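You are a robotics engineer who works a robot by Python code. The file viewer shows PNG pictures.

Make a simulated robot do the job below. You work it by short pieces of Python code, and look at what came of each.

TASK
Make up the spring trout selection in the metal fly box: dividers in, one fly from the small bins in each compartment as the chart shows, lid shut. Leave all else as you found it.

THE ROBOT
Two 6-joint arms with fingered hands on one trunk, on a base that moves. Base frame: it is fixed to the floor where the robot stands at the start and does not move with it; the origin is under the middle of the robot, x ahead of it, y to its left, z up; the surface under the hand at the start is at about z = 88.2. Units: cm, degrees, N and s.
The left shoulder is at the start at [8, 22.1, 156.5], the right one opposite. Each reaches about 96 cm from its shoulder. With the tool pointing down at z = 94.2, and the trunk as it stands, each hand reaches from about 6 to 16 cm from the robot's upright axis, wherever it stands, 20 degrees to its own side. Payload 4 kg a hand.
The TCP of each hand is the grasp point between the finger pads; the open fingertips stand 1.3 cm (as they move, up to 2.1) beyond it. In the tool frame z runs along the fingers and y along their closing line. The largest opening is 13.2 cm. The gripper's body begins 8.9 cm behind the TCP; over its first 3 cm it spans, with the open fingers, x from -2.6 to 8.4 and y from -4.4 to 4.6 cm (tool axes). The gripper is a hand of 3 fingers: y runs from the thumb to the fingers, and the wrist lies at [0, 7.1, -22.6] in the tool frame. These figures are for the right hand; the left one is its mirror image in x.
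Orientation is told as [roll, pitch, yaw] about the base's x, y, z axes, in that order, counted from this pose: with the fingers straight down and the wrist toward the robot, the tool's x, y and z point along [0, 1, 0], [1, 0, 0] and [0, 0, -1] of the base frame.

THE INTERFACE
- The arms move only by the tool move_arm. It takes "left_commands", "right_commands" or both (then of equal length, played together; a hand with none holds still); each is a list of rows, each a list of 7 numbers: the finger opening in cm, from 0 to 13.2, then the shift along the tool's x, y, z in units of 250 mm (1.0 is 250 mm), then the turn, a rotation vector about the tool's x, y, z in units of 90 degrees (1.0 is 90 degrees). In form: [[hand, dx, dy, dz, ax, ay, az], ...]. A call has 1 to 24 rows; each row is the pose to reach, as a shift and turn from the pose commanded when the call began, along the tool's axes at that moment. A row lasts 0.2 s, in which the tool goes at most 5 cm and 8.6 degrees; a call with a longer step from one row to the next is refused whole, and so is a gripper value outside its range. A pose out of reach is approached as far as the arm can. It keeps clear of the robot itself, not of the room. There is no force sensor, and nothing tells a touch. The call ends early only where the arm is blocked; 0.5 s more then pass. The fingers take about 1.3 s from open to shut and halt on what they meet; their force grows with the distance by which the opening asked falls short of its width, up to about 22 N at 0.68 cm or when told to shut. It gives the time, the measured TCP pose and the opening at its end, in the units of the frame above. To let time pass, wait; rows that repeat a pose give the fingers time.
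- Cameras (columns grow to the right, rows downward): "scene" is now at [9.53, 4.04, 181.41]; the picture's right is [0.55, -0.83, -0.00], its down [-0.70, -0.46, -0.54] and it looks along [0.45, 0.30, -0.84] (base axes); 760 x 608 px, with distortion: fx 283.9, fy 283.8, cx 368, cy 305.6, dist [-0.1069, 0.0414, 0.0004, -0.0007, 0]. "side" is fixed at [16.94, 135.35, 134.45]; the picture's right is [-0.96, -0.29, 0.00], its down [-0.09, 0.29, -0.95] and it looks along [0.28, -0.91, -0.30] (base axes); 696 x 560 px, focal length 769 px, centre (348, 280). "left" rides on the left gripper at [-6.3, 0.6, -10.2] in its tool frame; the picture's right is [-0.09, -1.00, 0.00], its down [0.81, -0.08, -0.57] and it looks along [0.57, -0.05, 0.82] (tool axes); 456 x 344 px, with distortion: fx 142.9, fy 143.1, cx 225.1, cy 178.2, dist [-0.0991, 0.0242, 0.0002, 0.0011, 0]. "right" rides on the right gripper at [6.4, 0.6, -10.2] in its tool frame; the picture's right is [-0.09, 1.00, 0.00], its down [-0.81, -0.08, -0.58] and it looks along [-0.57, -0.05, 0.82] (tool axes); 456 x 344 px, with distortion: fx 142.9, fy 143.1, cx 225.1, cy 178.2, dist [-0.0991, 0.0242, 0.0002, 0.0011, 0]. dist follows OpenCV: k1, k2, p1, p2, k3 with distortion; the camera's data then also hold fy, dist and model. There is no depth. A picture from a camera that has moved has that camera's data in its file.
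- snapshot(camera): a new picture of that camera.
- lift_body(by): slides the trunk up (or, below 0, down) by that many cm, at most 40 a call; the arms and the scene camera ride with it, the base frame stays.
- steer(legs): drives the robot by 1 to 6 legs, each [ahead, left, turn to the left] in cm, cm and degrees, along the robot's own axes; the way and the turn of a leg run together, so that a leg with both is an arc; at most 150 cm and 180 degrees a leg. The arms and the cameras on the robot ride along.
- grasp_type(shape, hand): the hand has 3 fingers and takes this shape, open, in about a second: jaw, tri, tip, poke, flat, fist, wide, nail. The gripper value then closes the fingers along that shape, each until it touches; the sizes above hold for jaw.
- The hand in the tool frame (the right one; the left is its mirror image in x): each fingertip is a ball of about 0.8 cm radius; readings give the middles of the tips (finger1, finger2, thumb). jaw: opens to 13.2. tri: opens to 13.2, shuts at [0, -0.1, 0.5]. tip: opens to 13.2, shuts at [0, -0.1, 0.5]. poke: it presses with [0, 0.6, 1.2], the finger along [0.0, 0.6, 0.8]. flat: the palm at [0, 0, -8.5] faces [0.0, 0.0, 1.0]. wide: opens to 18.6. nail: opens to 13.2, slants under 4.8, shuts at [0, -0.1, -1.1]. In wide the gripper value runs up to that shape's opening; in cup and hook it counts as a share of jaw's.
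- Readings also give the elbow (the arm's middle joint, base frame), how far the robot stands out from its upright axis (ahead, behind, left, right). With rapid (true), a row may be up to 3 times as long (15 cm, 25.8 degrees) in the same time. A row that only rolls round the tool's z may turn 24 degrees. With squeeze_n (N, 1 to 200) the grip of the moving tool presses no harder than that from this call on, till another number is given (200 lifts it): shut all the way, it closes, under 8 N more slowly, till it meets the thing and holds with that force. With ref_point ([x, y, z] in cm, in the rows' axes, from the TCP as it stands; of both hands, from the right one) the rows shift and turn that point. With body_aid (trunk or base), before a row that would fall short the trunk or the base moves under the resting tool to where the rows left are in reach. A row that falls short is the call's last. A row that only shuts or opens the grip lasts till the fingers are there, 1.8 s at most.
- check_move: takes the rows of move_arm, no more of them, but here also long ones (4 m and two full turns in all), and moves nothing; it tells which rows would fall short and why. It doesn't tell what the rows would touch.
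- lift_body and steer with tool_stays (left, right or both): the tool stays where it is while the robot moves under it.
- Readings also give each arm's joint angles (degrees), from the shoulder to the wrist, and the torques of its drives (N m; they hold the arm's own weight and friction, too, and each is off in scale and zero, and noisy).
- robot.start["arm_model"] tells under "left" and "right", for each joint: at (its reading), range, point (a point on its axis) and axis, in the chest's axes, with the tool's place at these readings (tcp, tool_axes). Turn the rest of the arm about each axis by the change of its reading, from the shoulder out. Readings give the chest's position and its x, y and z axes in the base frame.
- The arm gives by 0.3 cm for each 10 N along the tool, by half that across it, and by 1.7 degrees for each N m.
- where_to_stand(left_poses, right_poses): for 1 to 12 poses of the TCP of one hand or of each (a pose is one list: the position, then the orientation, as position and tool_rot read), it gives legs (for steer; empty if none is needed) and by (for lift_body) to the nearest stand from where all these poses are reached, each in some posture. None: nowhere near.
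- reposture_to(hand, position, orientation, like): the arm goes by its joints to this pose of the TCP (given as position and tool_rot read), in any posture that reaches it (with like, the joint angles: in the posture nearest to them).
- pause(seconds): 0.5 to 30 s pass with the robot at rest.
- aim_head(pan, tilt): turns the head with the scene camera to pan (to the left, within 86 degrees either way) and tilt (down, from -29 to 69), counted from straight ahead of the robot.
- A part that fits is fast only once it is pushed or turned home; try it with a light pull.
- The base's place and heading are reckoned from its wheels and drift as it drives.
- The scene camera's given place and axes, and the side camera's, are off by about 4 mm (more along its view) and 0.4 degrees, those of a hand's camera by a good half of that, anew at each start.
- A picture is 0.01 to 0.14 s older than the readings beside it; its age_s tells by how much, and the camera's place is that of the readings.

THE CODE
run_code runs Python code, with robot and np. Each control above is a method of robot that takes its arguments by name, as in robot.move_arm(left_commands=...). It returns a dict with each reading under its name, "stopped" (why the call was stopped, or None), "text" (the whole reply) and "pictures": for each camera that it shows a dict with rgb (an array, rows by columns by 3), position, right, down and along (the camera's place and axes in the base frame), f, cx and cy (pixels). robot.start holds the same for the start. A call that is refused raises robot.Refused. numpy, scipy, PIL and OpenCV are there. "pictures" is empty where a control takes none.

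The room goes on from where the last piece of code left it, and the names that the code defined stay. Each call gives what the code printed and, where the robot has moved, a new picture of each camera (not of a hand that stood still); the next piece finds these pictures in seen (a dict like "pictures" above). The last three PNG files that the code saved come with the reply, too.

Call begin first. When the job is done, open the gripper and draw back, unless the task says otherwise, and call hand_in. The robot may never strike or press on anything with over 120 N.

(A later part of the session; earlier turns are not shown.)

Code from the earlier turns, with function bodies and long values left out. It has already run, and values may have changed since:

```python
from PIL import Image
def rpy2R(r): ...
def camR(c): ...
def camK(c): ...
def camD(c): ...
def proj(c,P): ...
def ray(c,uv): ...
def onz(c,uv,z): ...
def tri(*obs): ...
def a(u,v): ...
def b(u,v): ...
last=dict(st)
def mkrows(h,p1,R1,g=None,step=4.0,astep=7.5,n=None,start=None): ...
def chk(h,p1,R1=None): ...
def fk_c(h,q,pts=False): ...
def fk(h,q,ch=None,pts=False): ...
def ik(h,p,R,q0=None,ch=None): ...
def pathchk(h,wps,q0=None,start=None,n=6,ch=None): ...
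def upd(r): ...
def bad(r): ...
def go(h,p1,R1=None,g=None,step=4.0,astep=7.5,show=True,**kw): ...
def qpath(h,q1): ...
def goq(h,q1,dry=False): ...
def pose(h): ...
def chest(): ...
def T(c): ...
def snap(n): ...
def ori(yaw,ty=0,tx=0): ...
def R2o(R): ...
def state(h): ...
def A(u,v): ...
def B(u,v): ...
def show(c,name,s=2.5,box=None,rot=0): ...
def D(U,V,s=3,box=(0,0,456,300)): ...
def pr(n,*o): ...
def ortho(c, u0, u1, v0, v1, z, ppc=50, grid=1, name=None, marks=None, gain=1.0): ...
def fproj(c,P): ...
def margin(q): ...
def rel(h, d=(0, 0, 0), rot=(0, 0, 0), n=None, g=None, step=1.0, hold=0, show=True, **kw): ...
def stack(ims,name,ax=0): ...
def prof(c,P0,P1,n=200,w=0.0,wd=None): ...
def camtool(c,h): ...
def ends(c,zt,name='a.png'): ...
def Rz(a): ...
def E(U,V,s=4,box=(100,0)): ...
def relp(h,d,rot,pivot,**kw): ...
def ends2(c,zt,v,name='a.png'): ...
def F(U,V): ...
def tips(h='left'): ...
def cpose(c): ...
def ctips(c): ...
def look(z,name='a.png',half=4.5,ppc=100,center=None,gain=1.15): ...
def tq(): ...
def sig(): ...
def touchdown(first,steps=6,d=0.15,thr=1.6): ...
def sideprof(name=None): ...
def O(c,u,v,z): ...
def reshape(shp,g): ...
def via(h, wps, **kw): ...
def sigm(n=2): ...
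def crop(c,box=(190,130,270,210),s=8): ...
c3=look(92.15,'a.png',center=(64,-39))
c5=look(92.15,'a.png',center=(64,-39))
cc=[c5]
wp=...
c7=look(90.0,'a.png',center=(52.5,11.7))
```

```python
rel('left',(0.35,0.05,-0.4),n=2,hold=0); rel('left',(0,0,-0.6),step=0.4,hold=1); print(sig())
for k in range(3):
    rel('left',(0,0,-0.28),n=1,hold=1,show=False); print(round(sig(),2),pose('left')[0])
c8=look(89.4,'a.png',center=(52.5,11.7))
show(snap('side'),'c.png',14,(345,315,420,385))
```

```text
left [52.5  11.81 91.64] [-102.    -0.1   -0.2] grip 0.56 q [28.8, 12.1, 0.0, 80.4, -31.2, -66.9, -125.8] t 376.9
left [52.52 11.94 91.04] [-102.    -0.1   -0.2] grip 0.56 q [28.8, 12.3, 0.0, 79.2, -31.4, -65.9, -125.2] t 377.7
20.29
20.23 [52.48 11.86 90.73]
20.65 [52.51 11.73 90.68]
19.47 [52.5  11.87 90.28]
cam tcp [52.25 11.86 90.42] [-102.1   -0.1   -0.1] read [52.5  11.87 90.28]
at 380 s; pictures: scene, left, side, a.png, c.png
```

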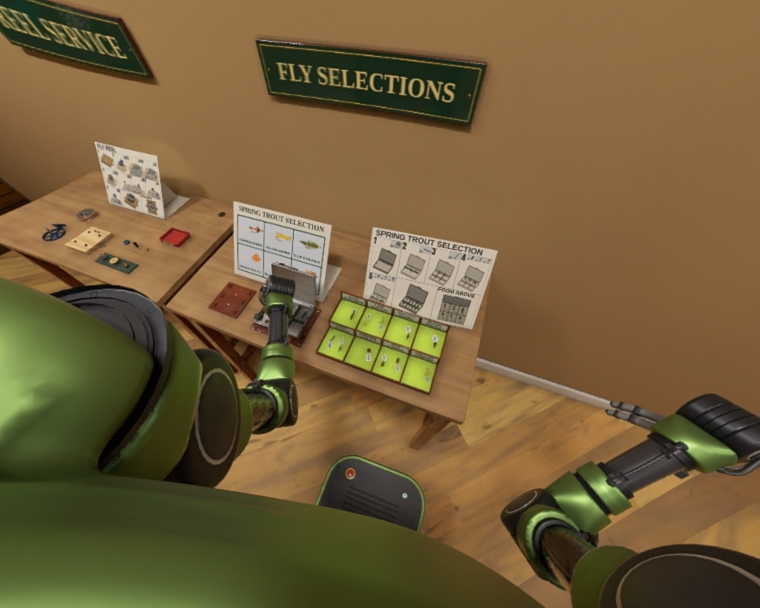

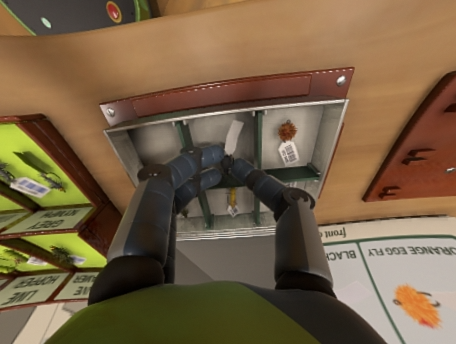

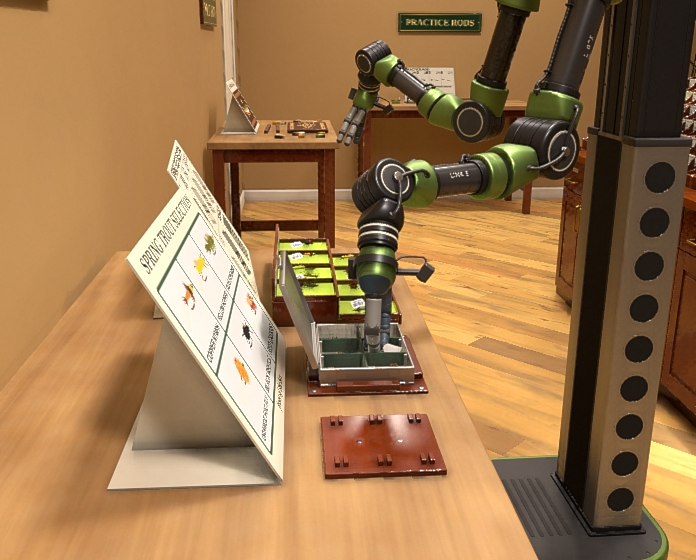

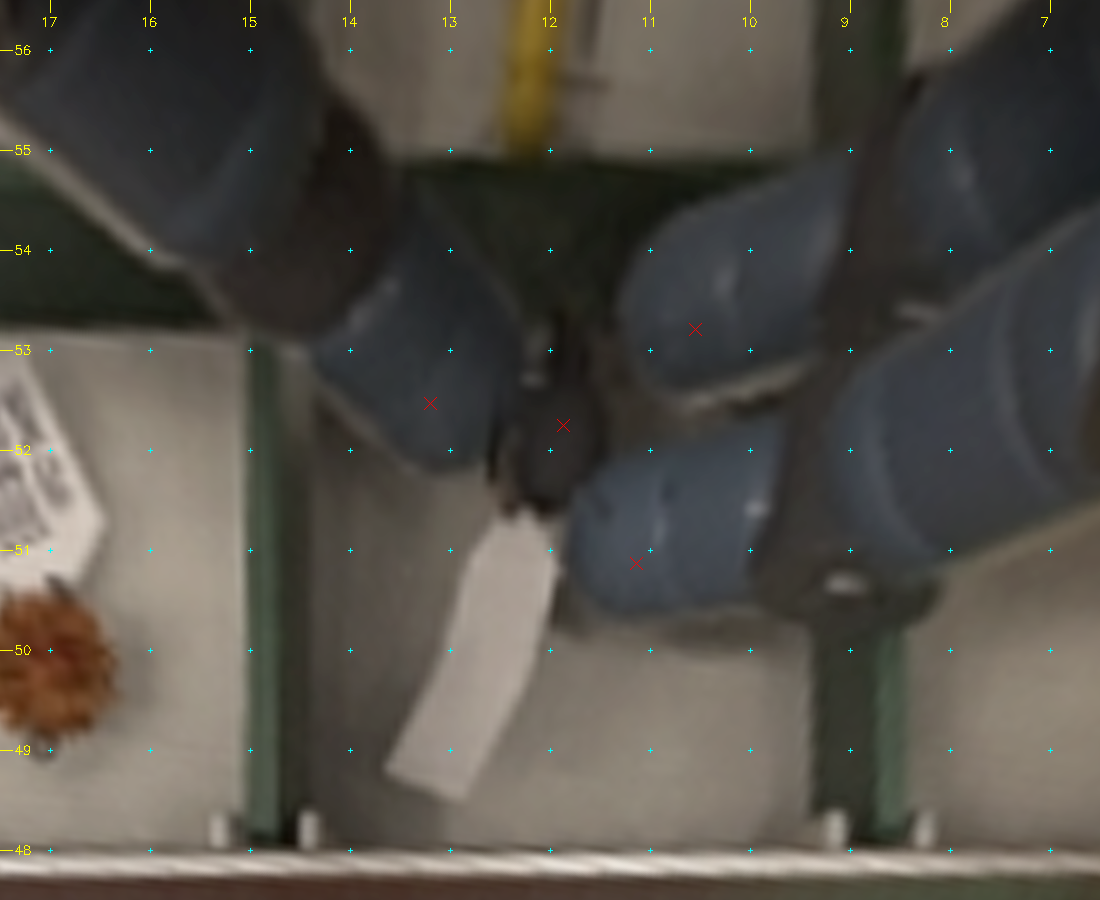

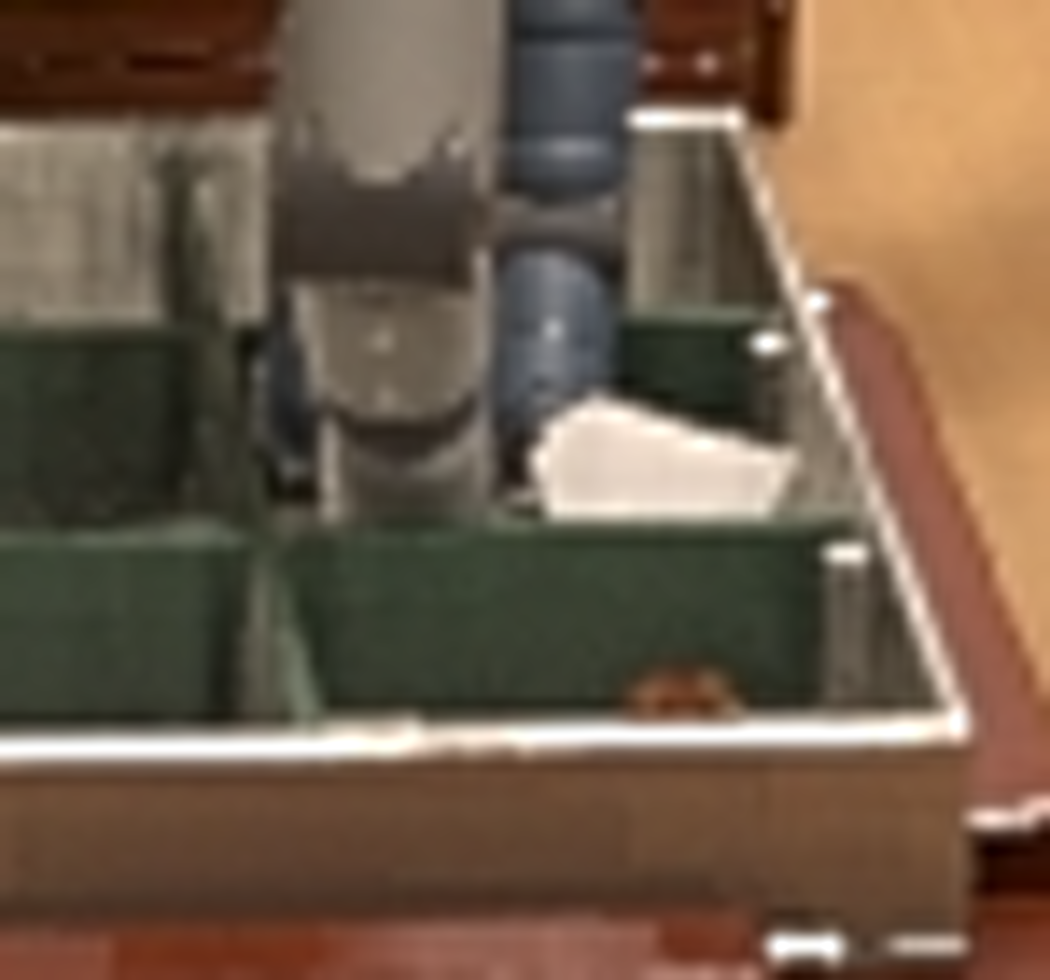

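```python
rel('left',g=1.5,n=1,hold=3)
ca=snap('left')
rel('left',(0,0,3.5),step=0.8,hold=1)
rel('left',g=4,n=1,hold=1)
cb=look(88.1,'a.png',center=(52.5,11.7))
Image.fromarray(np.hstack([crop(c,(180,100,280,200),s=6) for c in (ca,cb)])).save('b.png')
```

```text
left [52.55 11.87 90.32] [-102.    -0.2   -0.2] grip 1.41 q [28.9, 12.5, 0.0, 77.7, -31.7, -64.8, -124.4] t 382.0
left [52.49 11.78 93.72] [-102.    -0.1   -0.2] grip 1.42 q [28.8, 12.0, 0.0, 83.9, -30.5, -69.7, -127.7] t 383.7
left [52.52 11.76 93.74] [-102.    -0.1   -0.2] grip 3.82 q [28.8, 12.0, 0.0, 83.9, -30.5, -69.7, -127.6] t 384.7
cam tcp [52.28 11.87 93.71] [-102.1   -0.1   -0.2] read [52.52 11.76 93.74]
at 385 s; pictures: scene, left, side, a.png, b.png
```

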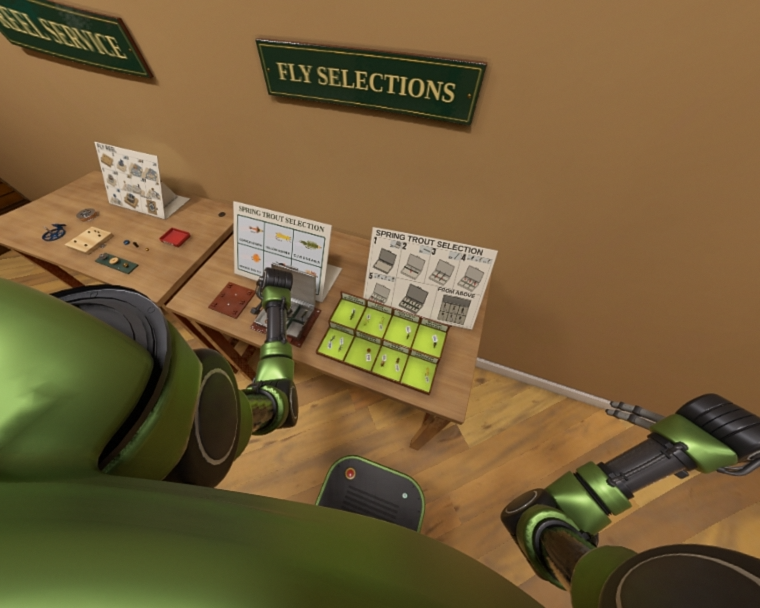

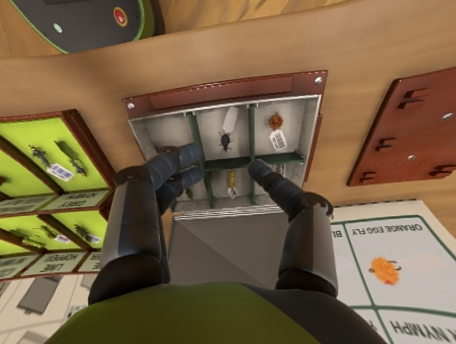

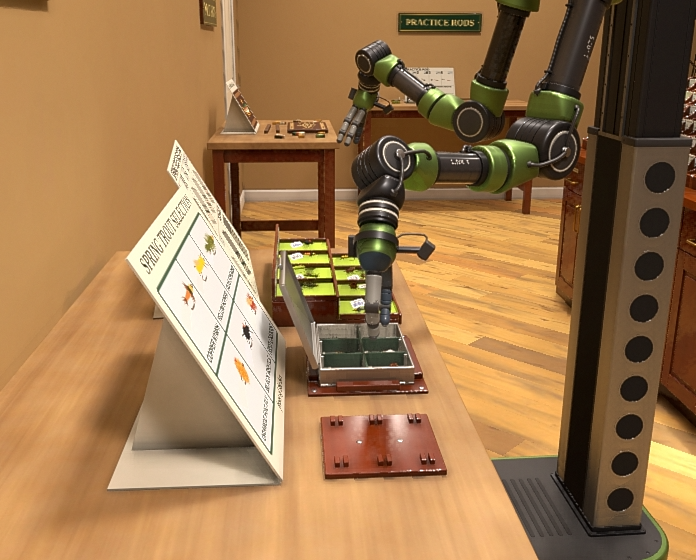

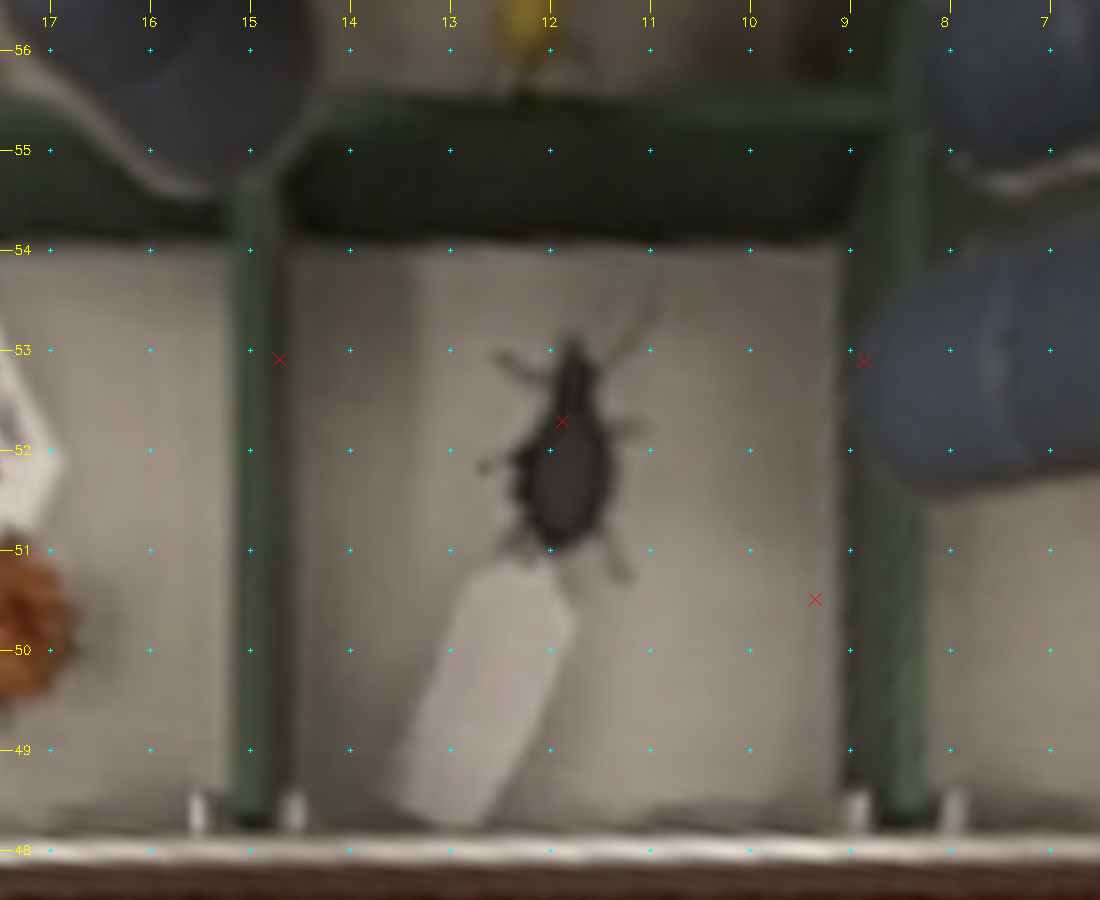

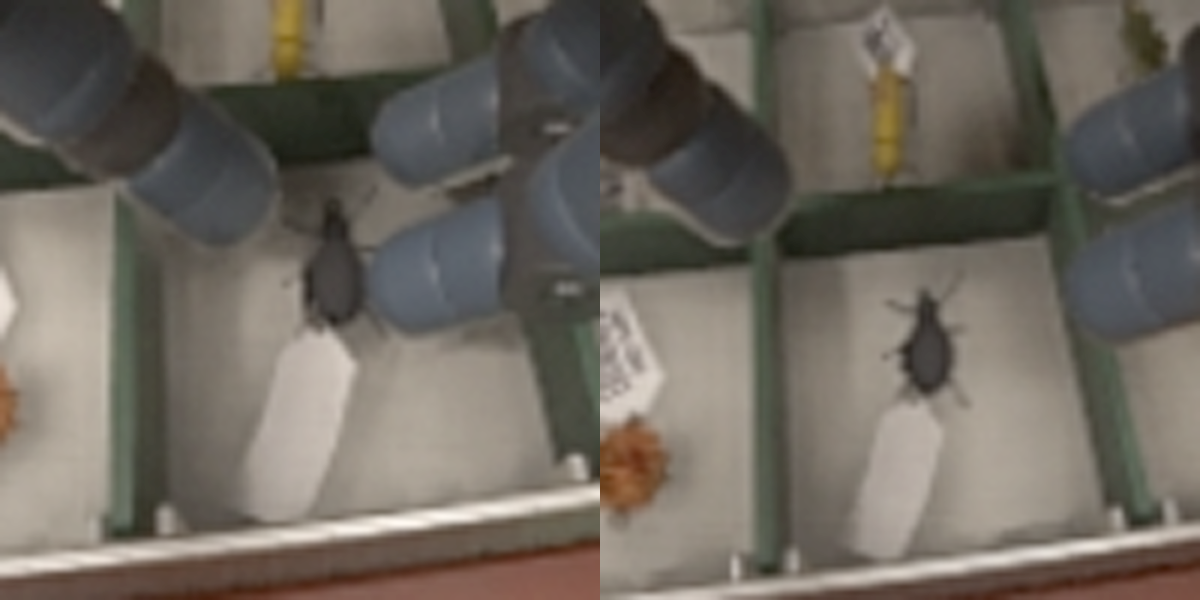

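```python
wp=[((52,10,97),ori(-100),3),((51,-24,97),ori(-97,0,-3.5),9),((50.4,-28,94.5),ori(-97,0,-3.5),3)]
pathchk('left',[(a,b) for a,b,n in wp]+[((50.1,-28,89.6),ori(-92,0,-3.5)),((50.1,-28,94),ori(-92,0,-3.5))])
via('left',wp)
c1=look(88.6,'a.png',half=5.5,ppc=80,center=(52.3,-30))
show(c1,'b.png',2.5,rot=2)
```

```text
[52. 10. 97.] [-100.    0.   -0.] err 0.0 q [  27.   11.    0.   90.  -32.  -77. -127.] j5 range -77.0 -71.0
[ 51. -24.  97.] [-97.   0.  -4.] err 0.0 q [ -18.    5.    0.   98.  -38. -106.  -90.] j5 range -106.0 -81.0
[ 50.4 -28.   94.5] [-97.   0.  -4.] err 0.0 q [ -23.    6.    0.   93.  -37. -106.  -83.] j5 range -106.0 -106.0
[ 50.1 -28.   89.6] [-92.   0.  -4.] err 0.0 q [ -23.    7.    0.   84.  -35. -102.  -74.] j5 range -105.0 -102.0
[ 50.1 -28.   94. ] [-92.   0.  -4.] err 0.0 q [ -23.    6.    0.   92.  -36. -108.  -79.] j5 range -108.0 -103.0
left [ 50.52 -28.03  94.35] [-96.8  -0.1  -3.2] grip 3.82 q [-23.3, 5.5, 0.0, 93.9, -37.0, -106.3, -82.8] t 388.7
cam tcp [ 50.38 -28.01  94.38] [-96.9  -0.1  -3.3] read [ 50.52 -28.03  94.35]
at 389 s; pictures: scene, left, side, a.png, b.png
```

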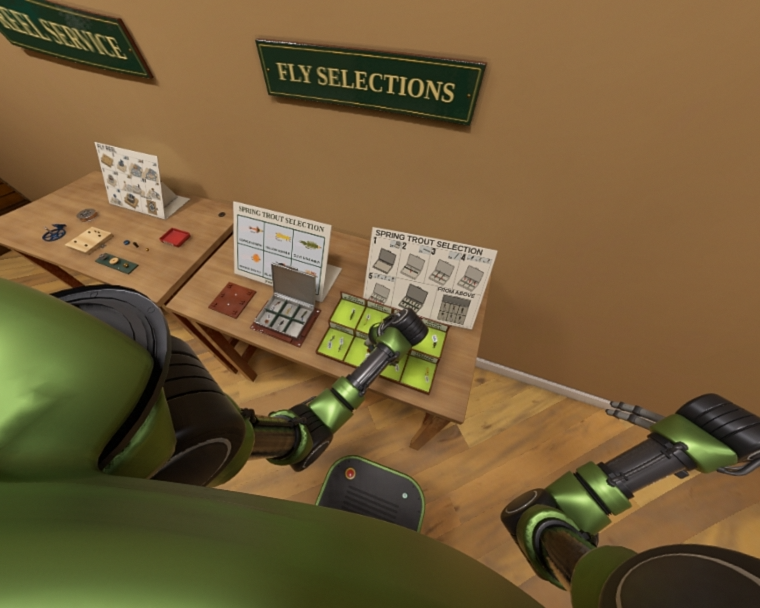

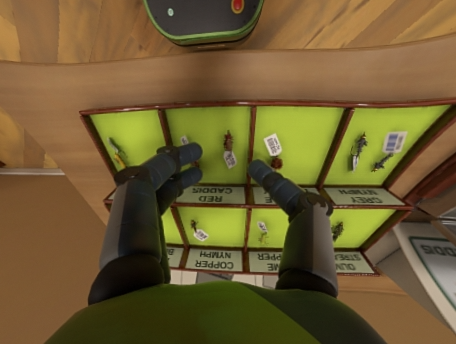

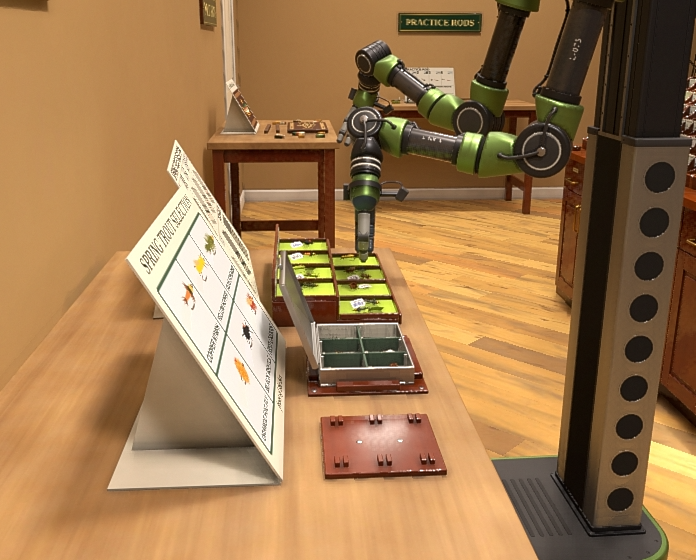

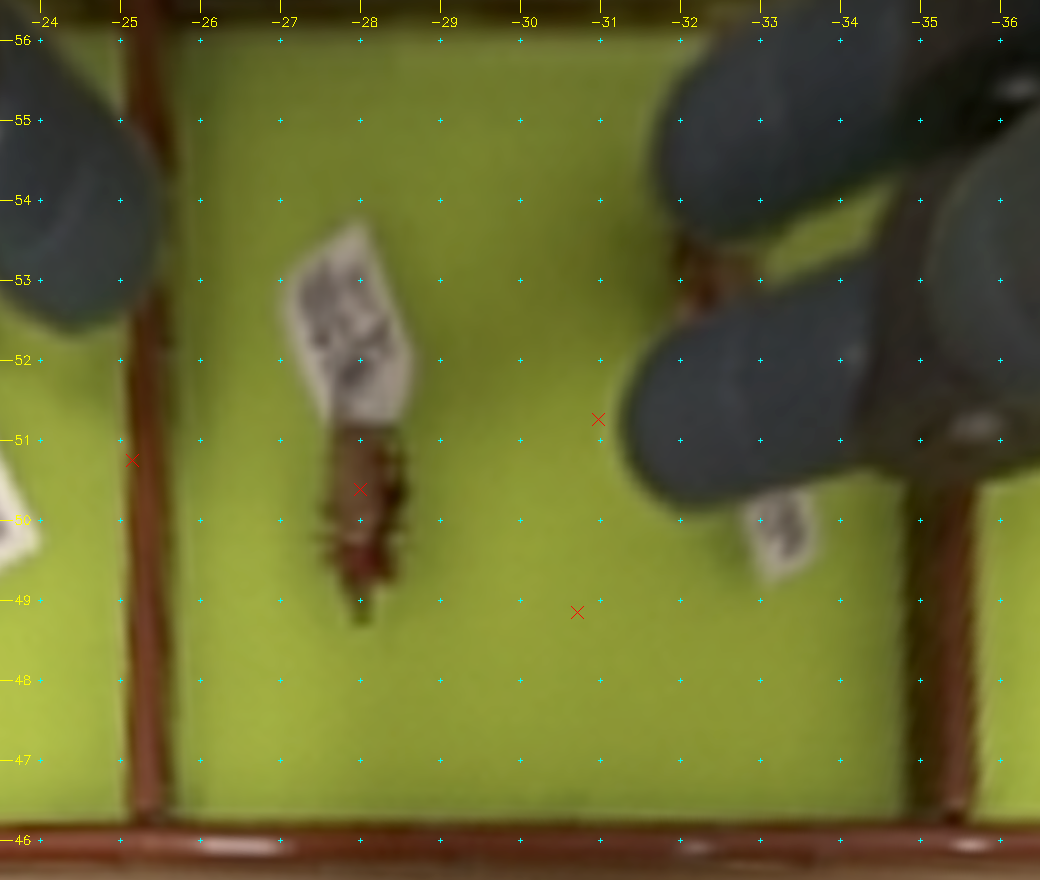

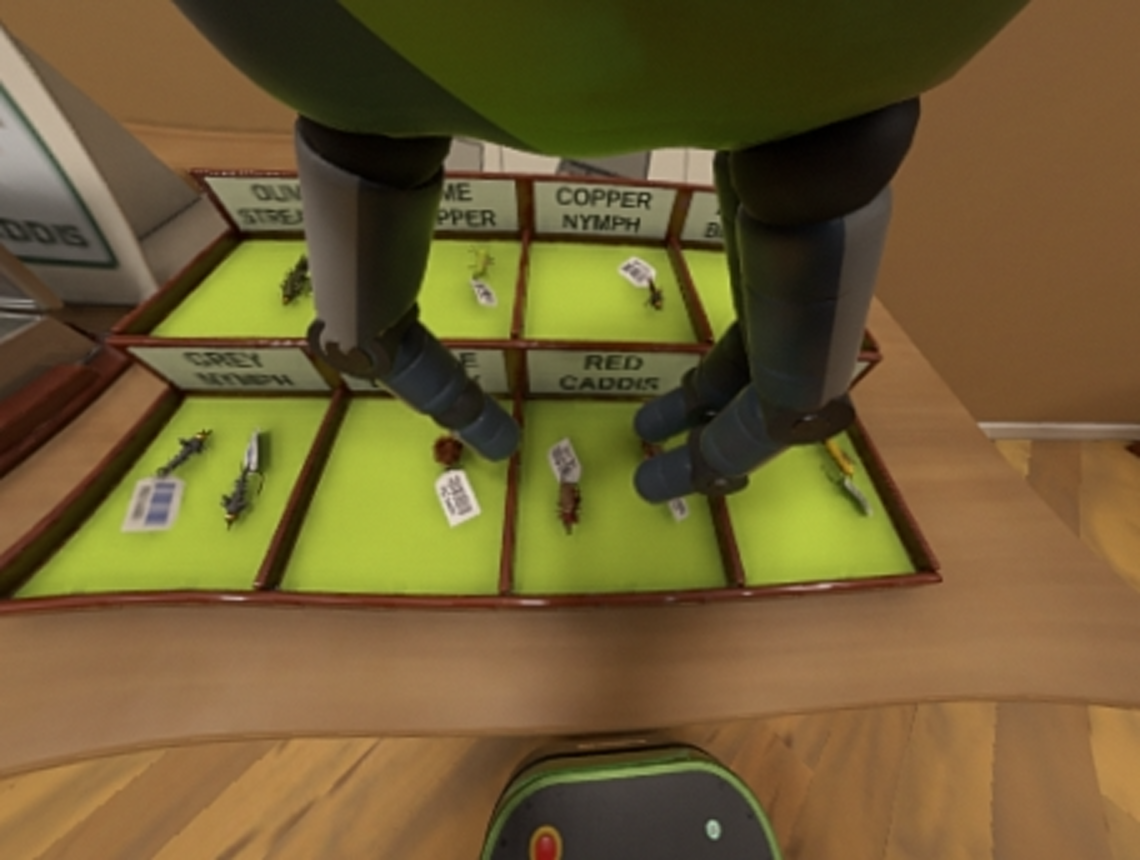

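```python
go('left',(50.2,-28.2,91.2),ori(-90,0,-3.5),g=1.4,step=0.8)
rel('left',n=1,hold=1,show=False)
c2=look(88.7,'a.png',center=(51.5,-29))
print(ctips(c2))
```

```text
left [ 50.19 -28.03  91.31] [-90.2   0.1  -3.6] grip 1.62 q [-22.9, 6.2, 0.0, 88.0, -34.9, -106.1, -74.6] t 390.3
cam tcp [ 49.93 -28.    91.34] [-90.4   0.1  -3.5] read [ 50.16 -28.06  91.27]
[[ 48.75 -29.53  91.  ]
 [ 51.13 -29.53  90.89]
 [ 49.92 -26.47  90.85]]
at 391 s; pictures: scene, left, side, a.png
```

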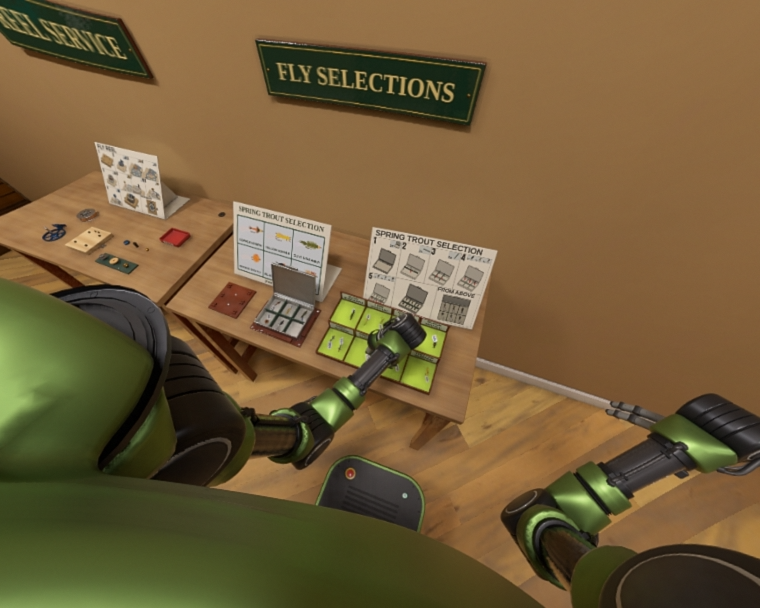

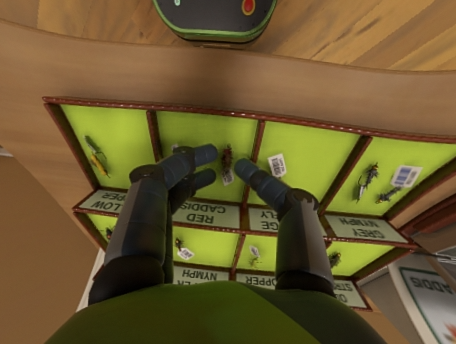

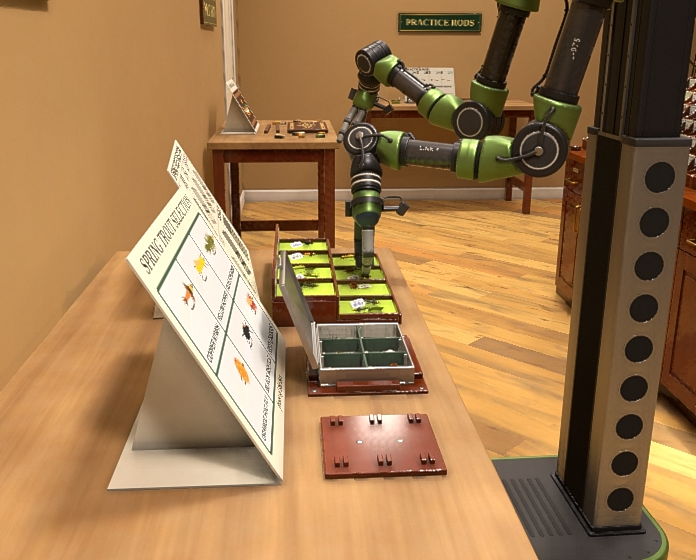

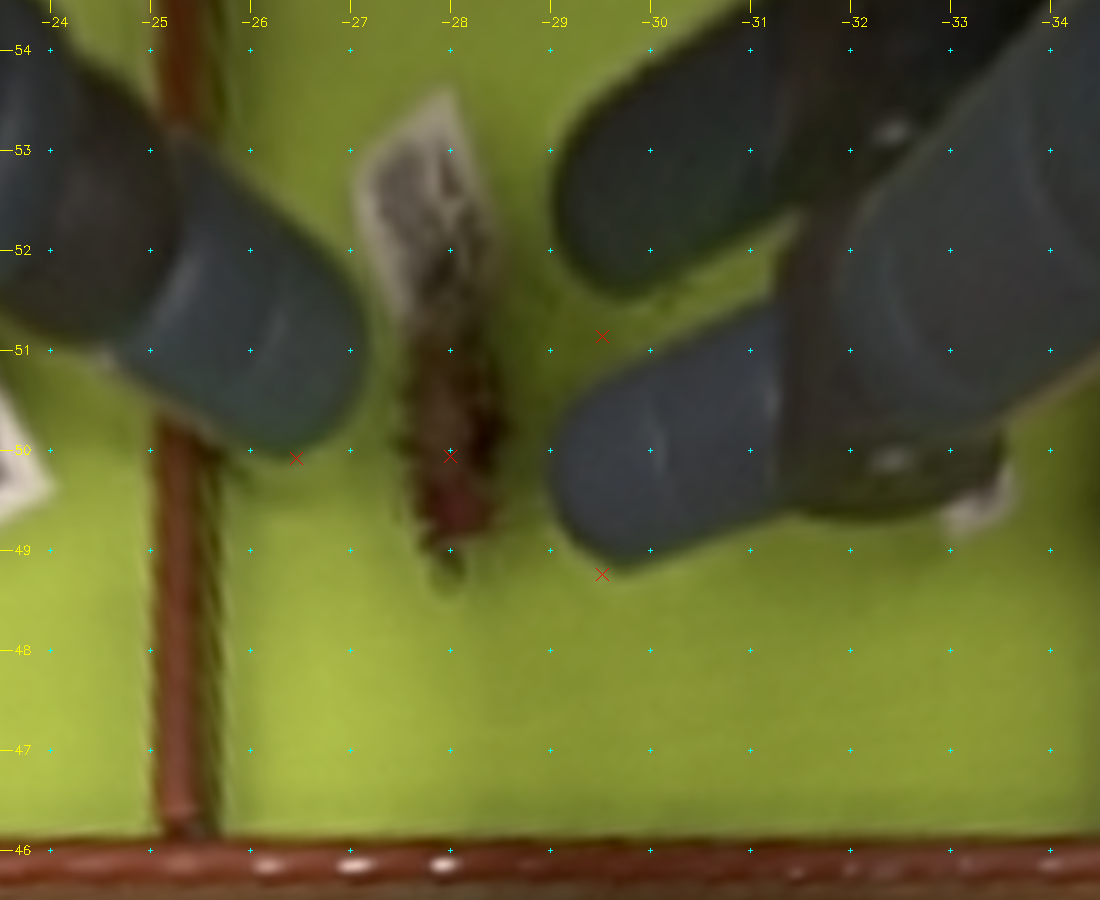

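```python
rel('left',(0.2,-0.1,-0.7),n=2,hold=1)
print(touchdown(0.6,steps=6,d=0.12,thr=2.0))
c3=look(88.7,'a.png',center=(51.5,-29))
print(ctips(c3))
```

```text
left [ 50.36 -28.19  90.64] [-90.2   0.1  -3.6] grip 1.46 q [-23.1, 6.5, 0.0, 86.4, -34.7, -105.1, -73.8] t 391.7
base 17.43 [ 50.22 -28.27  90.07]
0.51 [ 50.18 -28.29  89.83]
-0.02 [ 50.25 -28.28  89.8 ]
-0.57 [ 50.34 -28.23  89.81]
-1.85 [ 50.33 -28.23  89.78]
-3.39 [ 50.33 -28.26  89.81]
True
cam tcp [ 50.06 -28.24  89.79] [-90.3   0.   -3.4] read [ 50.33 -28.26  89.81]
[[ 48.88 -29.77  89.44]
 [ 51.26 -29.77  89.34]
 [ 50.08 -26.69  89.29]]
at 396 s; pictures: scene, left, side, a.png
```

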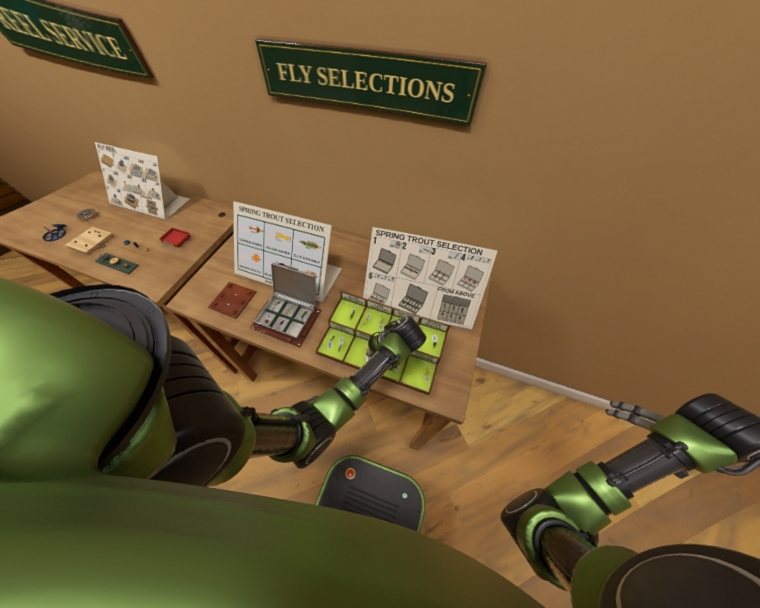

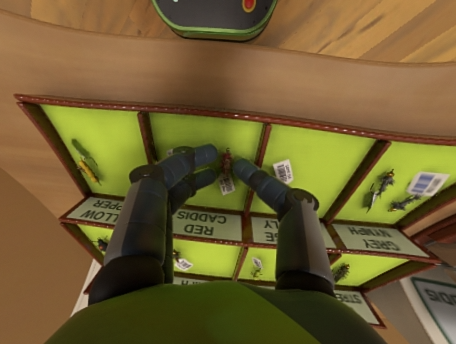

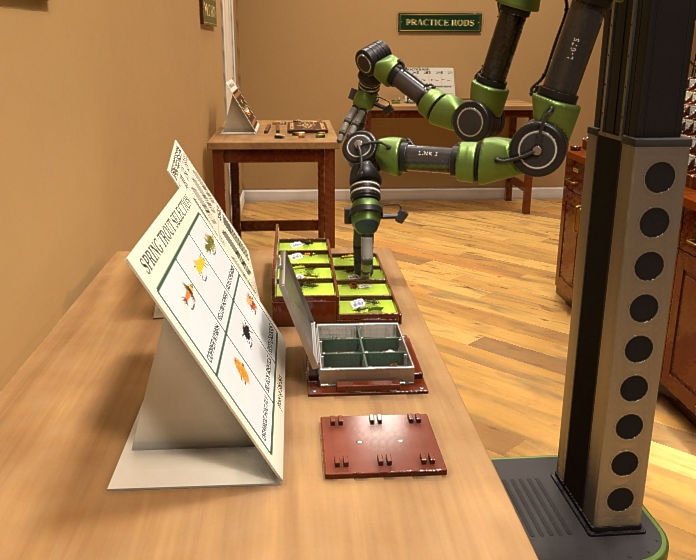

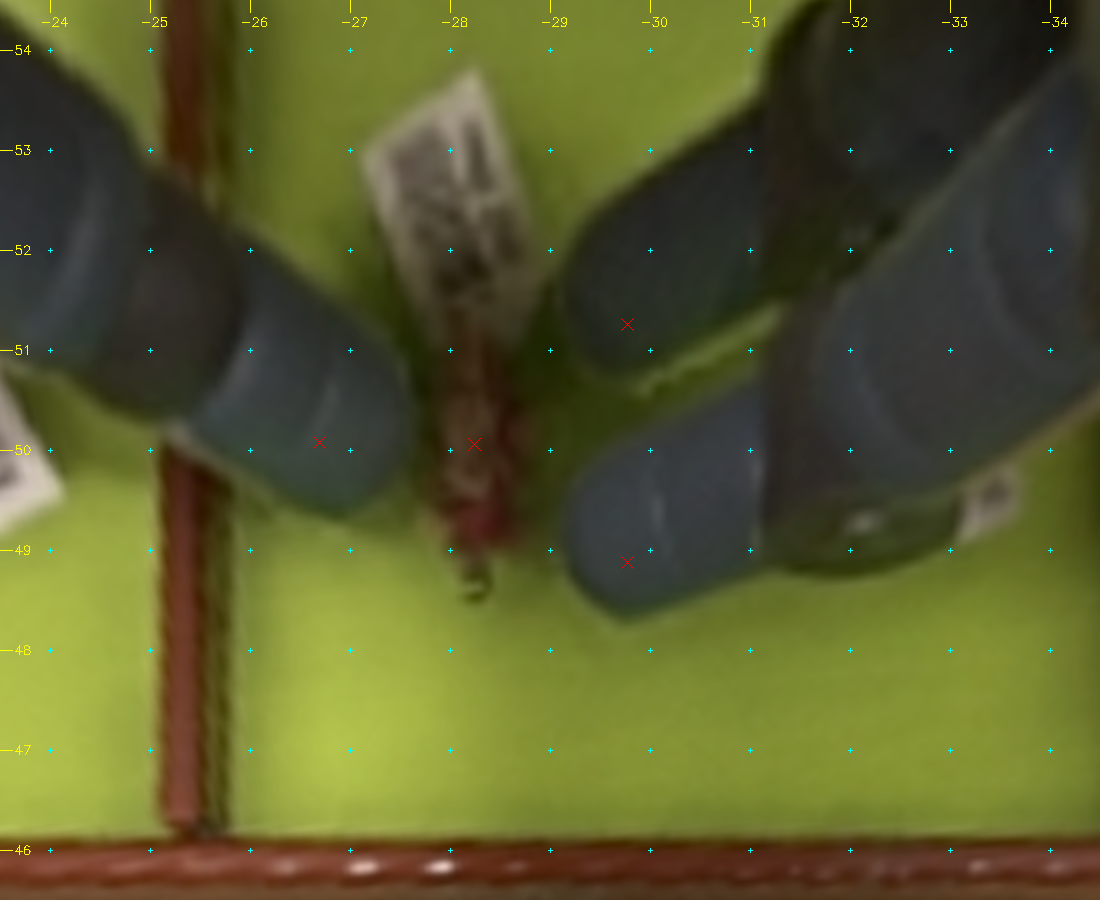

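```python
rel('left',(0,0,0.1),n=1,hold=0,show=False)
rel('left',g=0,n=1,hold=4,squeeze_n=2); print(sig())
cc=[snap('left')]
for k in range(4):
    rel('left',(0,0,0.06),n=1,hold=1,show=False); print(round(sig(),2),pose('left')[0],last['left_grip_width'],np.array(last['left_fingertips'])[:,1])
cc.append(snap('left'))
rel('left',(0,0,0.5),step=0.17,hold=1); cc.append(snap('left'))
rel('left',(0,0,0.8),step=0.3,hold=1); cc.append(snap('left'))
upd(robot.pause(seconds=2)); print(last['left_grip_width'],np.array(last['left_fingertips'])[:,1]); cc.append(snap('left'))
Image.fromarray(np.hstack([crop(c,(190,125,265,215),s=4.5) for c in cc])).save('b.png')
c5=look(90.1,'a.png',center=(51.5,-29),gain=1.4)
```

```text
left [ 50.4  -28.21  89.81] [-90.3   0.   -3.5] grip 0.89 q [-23.1, 6.8, 0.0, 84.5, -34.6, -103.9, -72.8] t 397.8
14.78
15.18 [ 50.4  -28.21  89.82] 0.85 [ 1.21  1.2  -1.31]
16.01 [ 50.39 -28.22  89.83] 0.85 [ 1.21  1.2  -1.31]
16.05 [ 50.38 -28.24  89.83] 0.84 [ 1.21  1.2  -1.31]
16.32 [ 50.35 -28.25  89.84] 0.83 [ 1.21  1.2  -1.31]
left [ 50.27 -28.23  90.3 ] [-90.2   0.2  -3.7] grip 0.81 q [-23.2, 6.5, 0.0, 85.9, -34.6, -104.7, -73.3] t 401.1
left [ 50.19 -28.26  91.06] [-90.2   0.2  -3.7] grip 0.81 q [-23.1, 6.4, 0.0, 87.2, -34.8, -105.8, -74.2] t 402.0
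0.81 [ 1.21  1.2  -1.31]
cam tcp [ 49.96 -28.25  91.2 ] [-90.3   0.1  -3.5] read [ 50.2  -28.28  91.07]
at 404 s; pictures: scene, left, side, b.png, a.png
```

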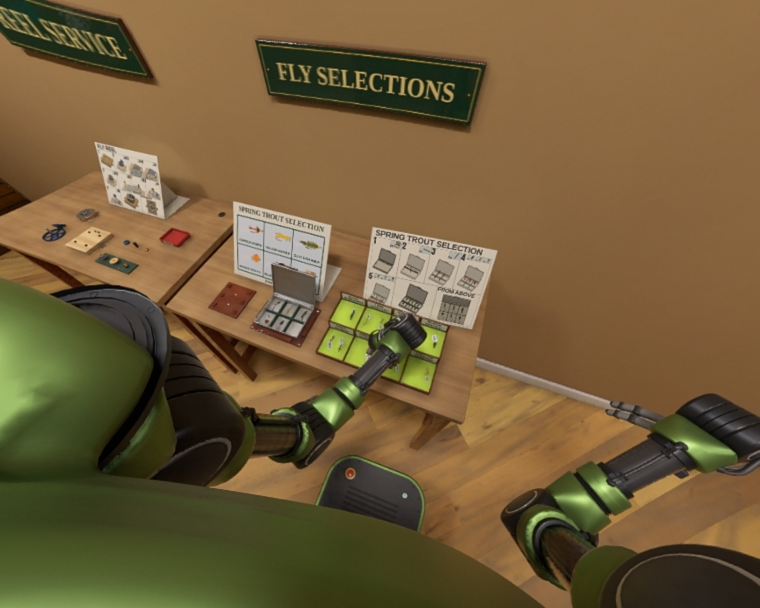

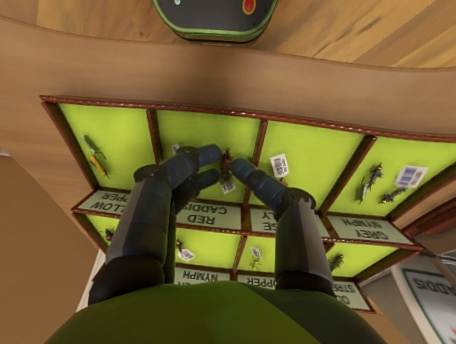

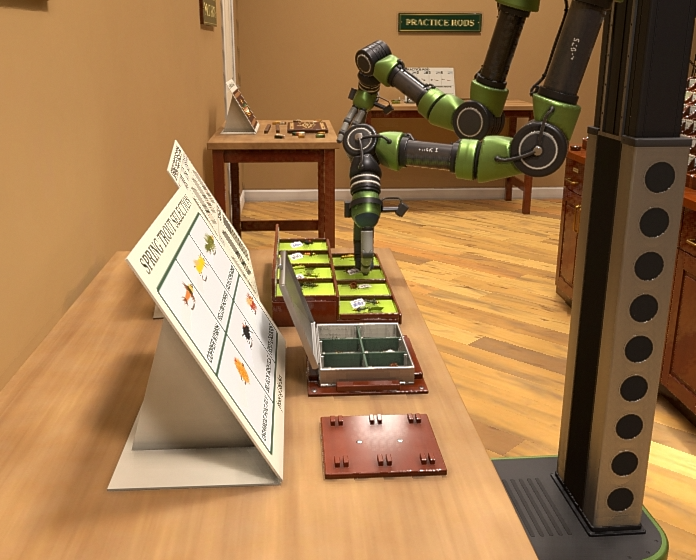

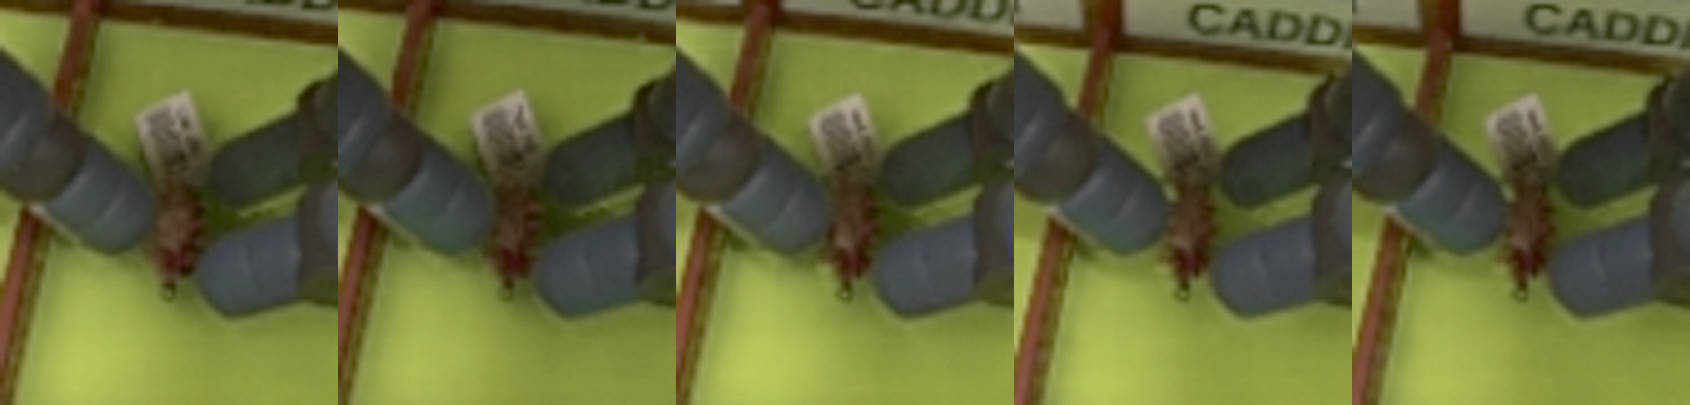

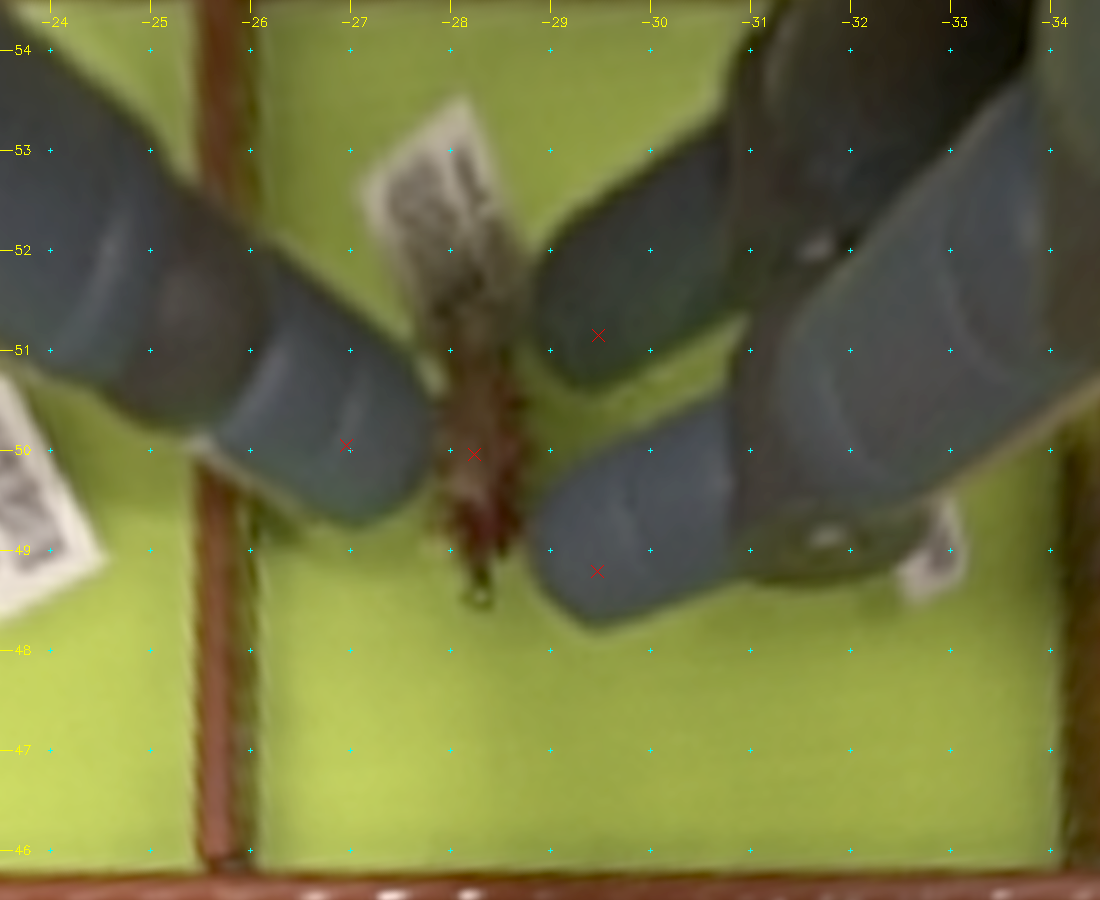

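```python
wp=[((50.2,-28,94),ori(-91,0,-3.5),3),((50.2,-15,94.3),ori(-90,0,-3.5),4),((50.25,3.5,94.3),ori(-84,0,-1),6),((50.25,5.85,93.8),ori(-83,0,0),2),((50.25,5.85,92.2),ori(-83,0,0),3)]
pathchk('left',[(a,b) for a,b,n in wp])
via('left',wp)
c7=look(90.0,'a.png',center=(52.5,5.8))
Image.fromarray(np.hstack([crop(c,(190,125,265,215),s=5) for c in (cc[-1],c7)])).save('b.png')
show(snap('side'),'c.png',14,(345,305,420,375))
```

```text
[ 50.2 -28.   94. ] [-91.   0.  -3.] err 0.0 q [ -23.    7.    0.   91.  -36. -109.  -78.] j5 range -109.0 -106.0
[ 50.2 -15.   94.3] [-90.   0.  -3.] err 0.0 q [  -5.    2.    0.   97.  -37. -100.  -93.] j5 range -107.0 -100.0
[50.25  3.5  94.3 ] [-84.   0.  -1.] err 0.0 q [  19.    8.    0.   90.  -38.  -87. -106.] j5 range -98.0 -87.0
[50.25  5.85 93.8 ] [-83.   0.  -0.] err 0.0 q [  22.    9.    0.   88.  -38.  -85. -106.] j5 range -87.0 -85.0
[50.25  5.85 92.2 ] [-83.   0.  -0.] err 0.0 q [  22.    9.    0.   85.  -39.  -83. -104.] j5 range -85.0 -83.0
left [50.25  5.9  92.25] [-83.   -0.1   0. ] grip 0.8 q [21.6, 7.9, 0.0, 86.6, -38.6, -83.4, -104.8] t 408.7
cam tcp [50.14  5.9  92.26] [-83.2  -0.    0.3] read [50.25  5.9  92.25]
at 409 s; pictures: scene, left, side, a.png, b.png, c.png
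```

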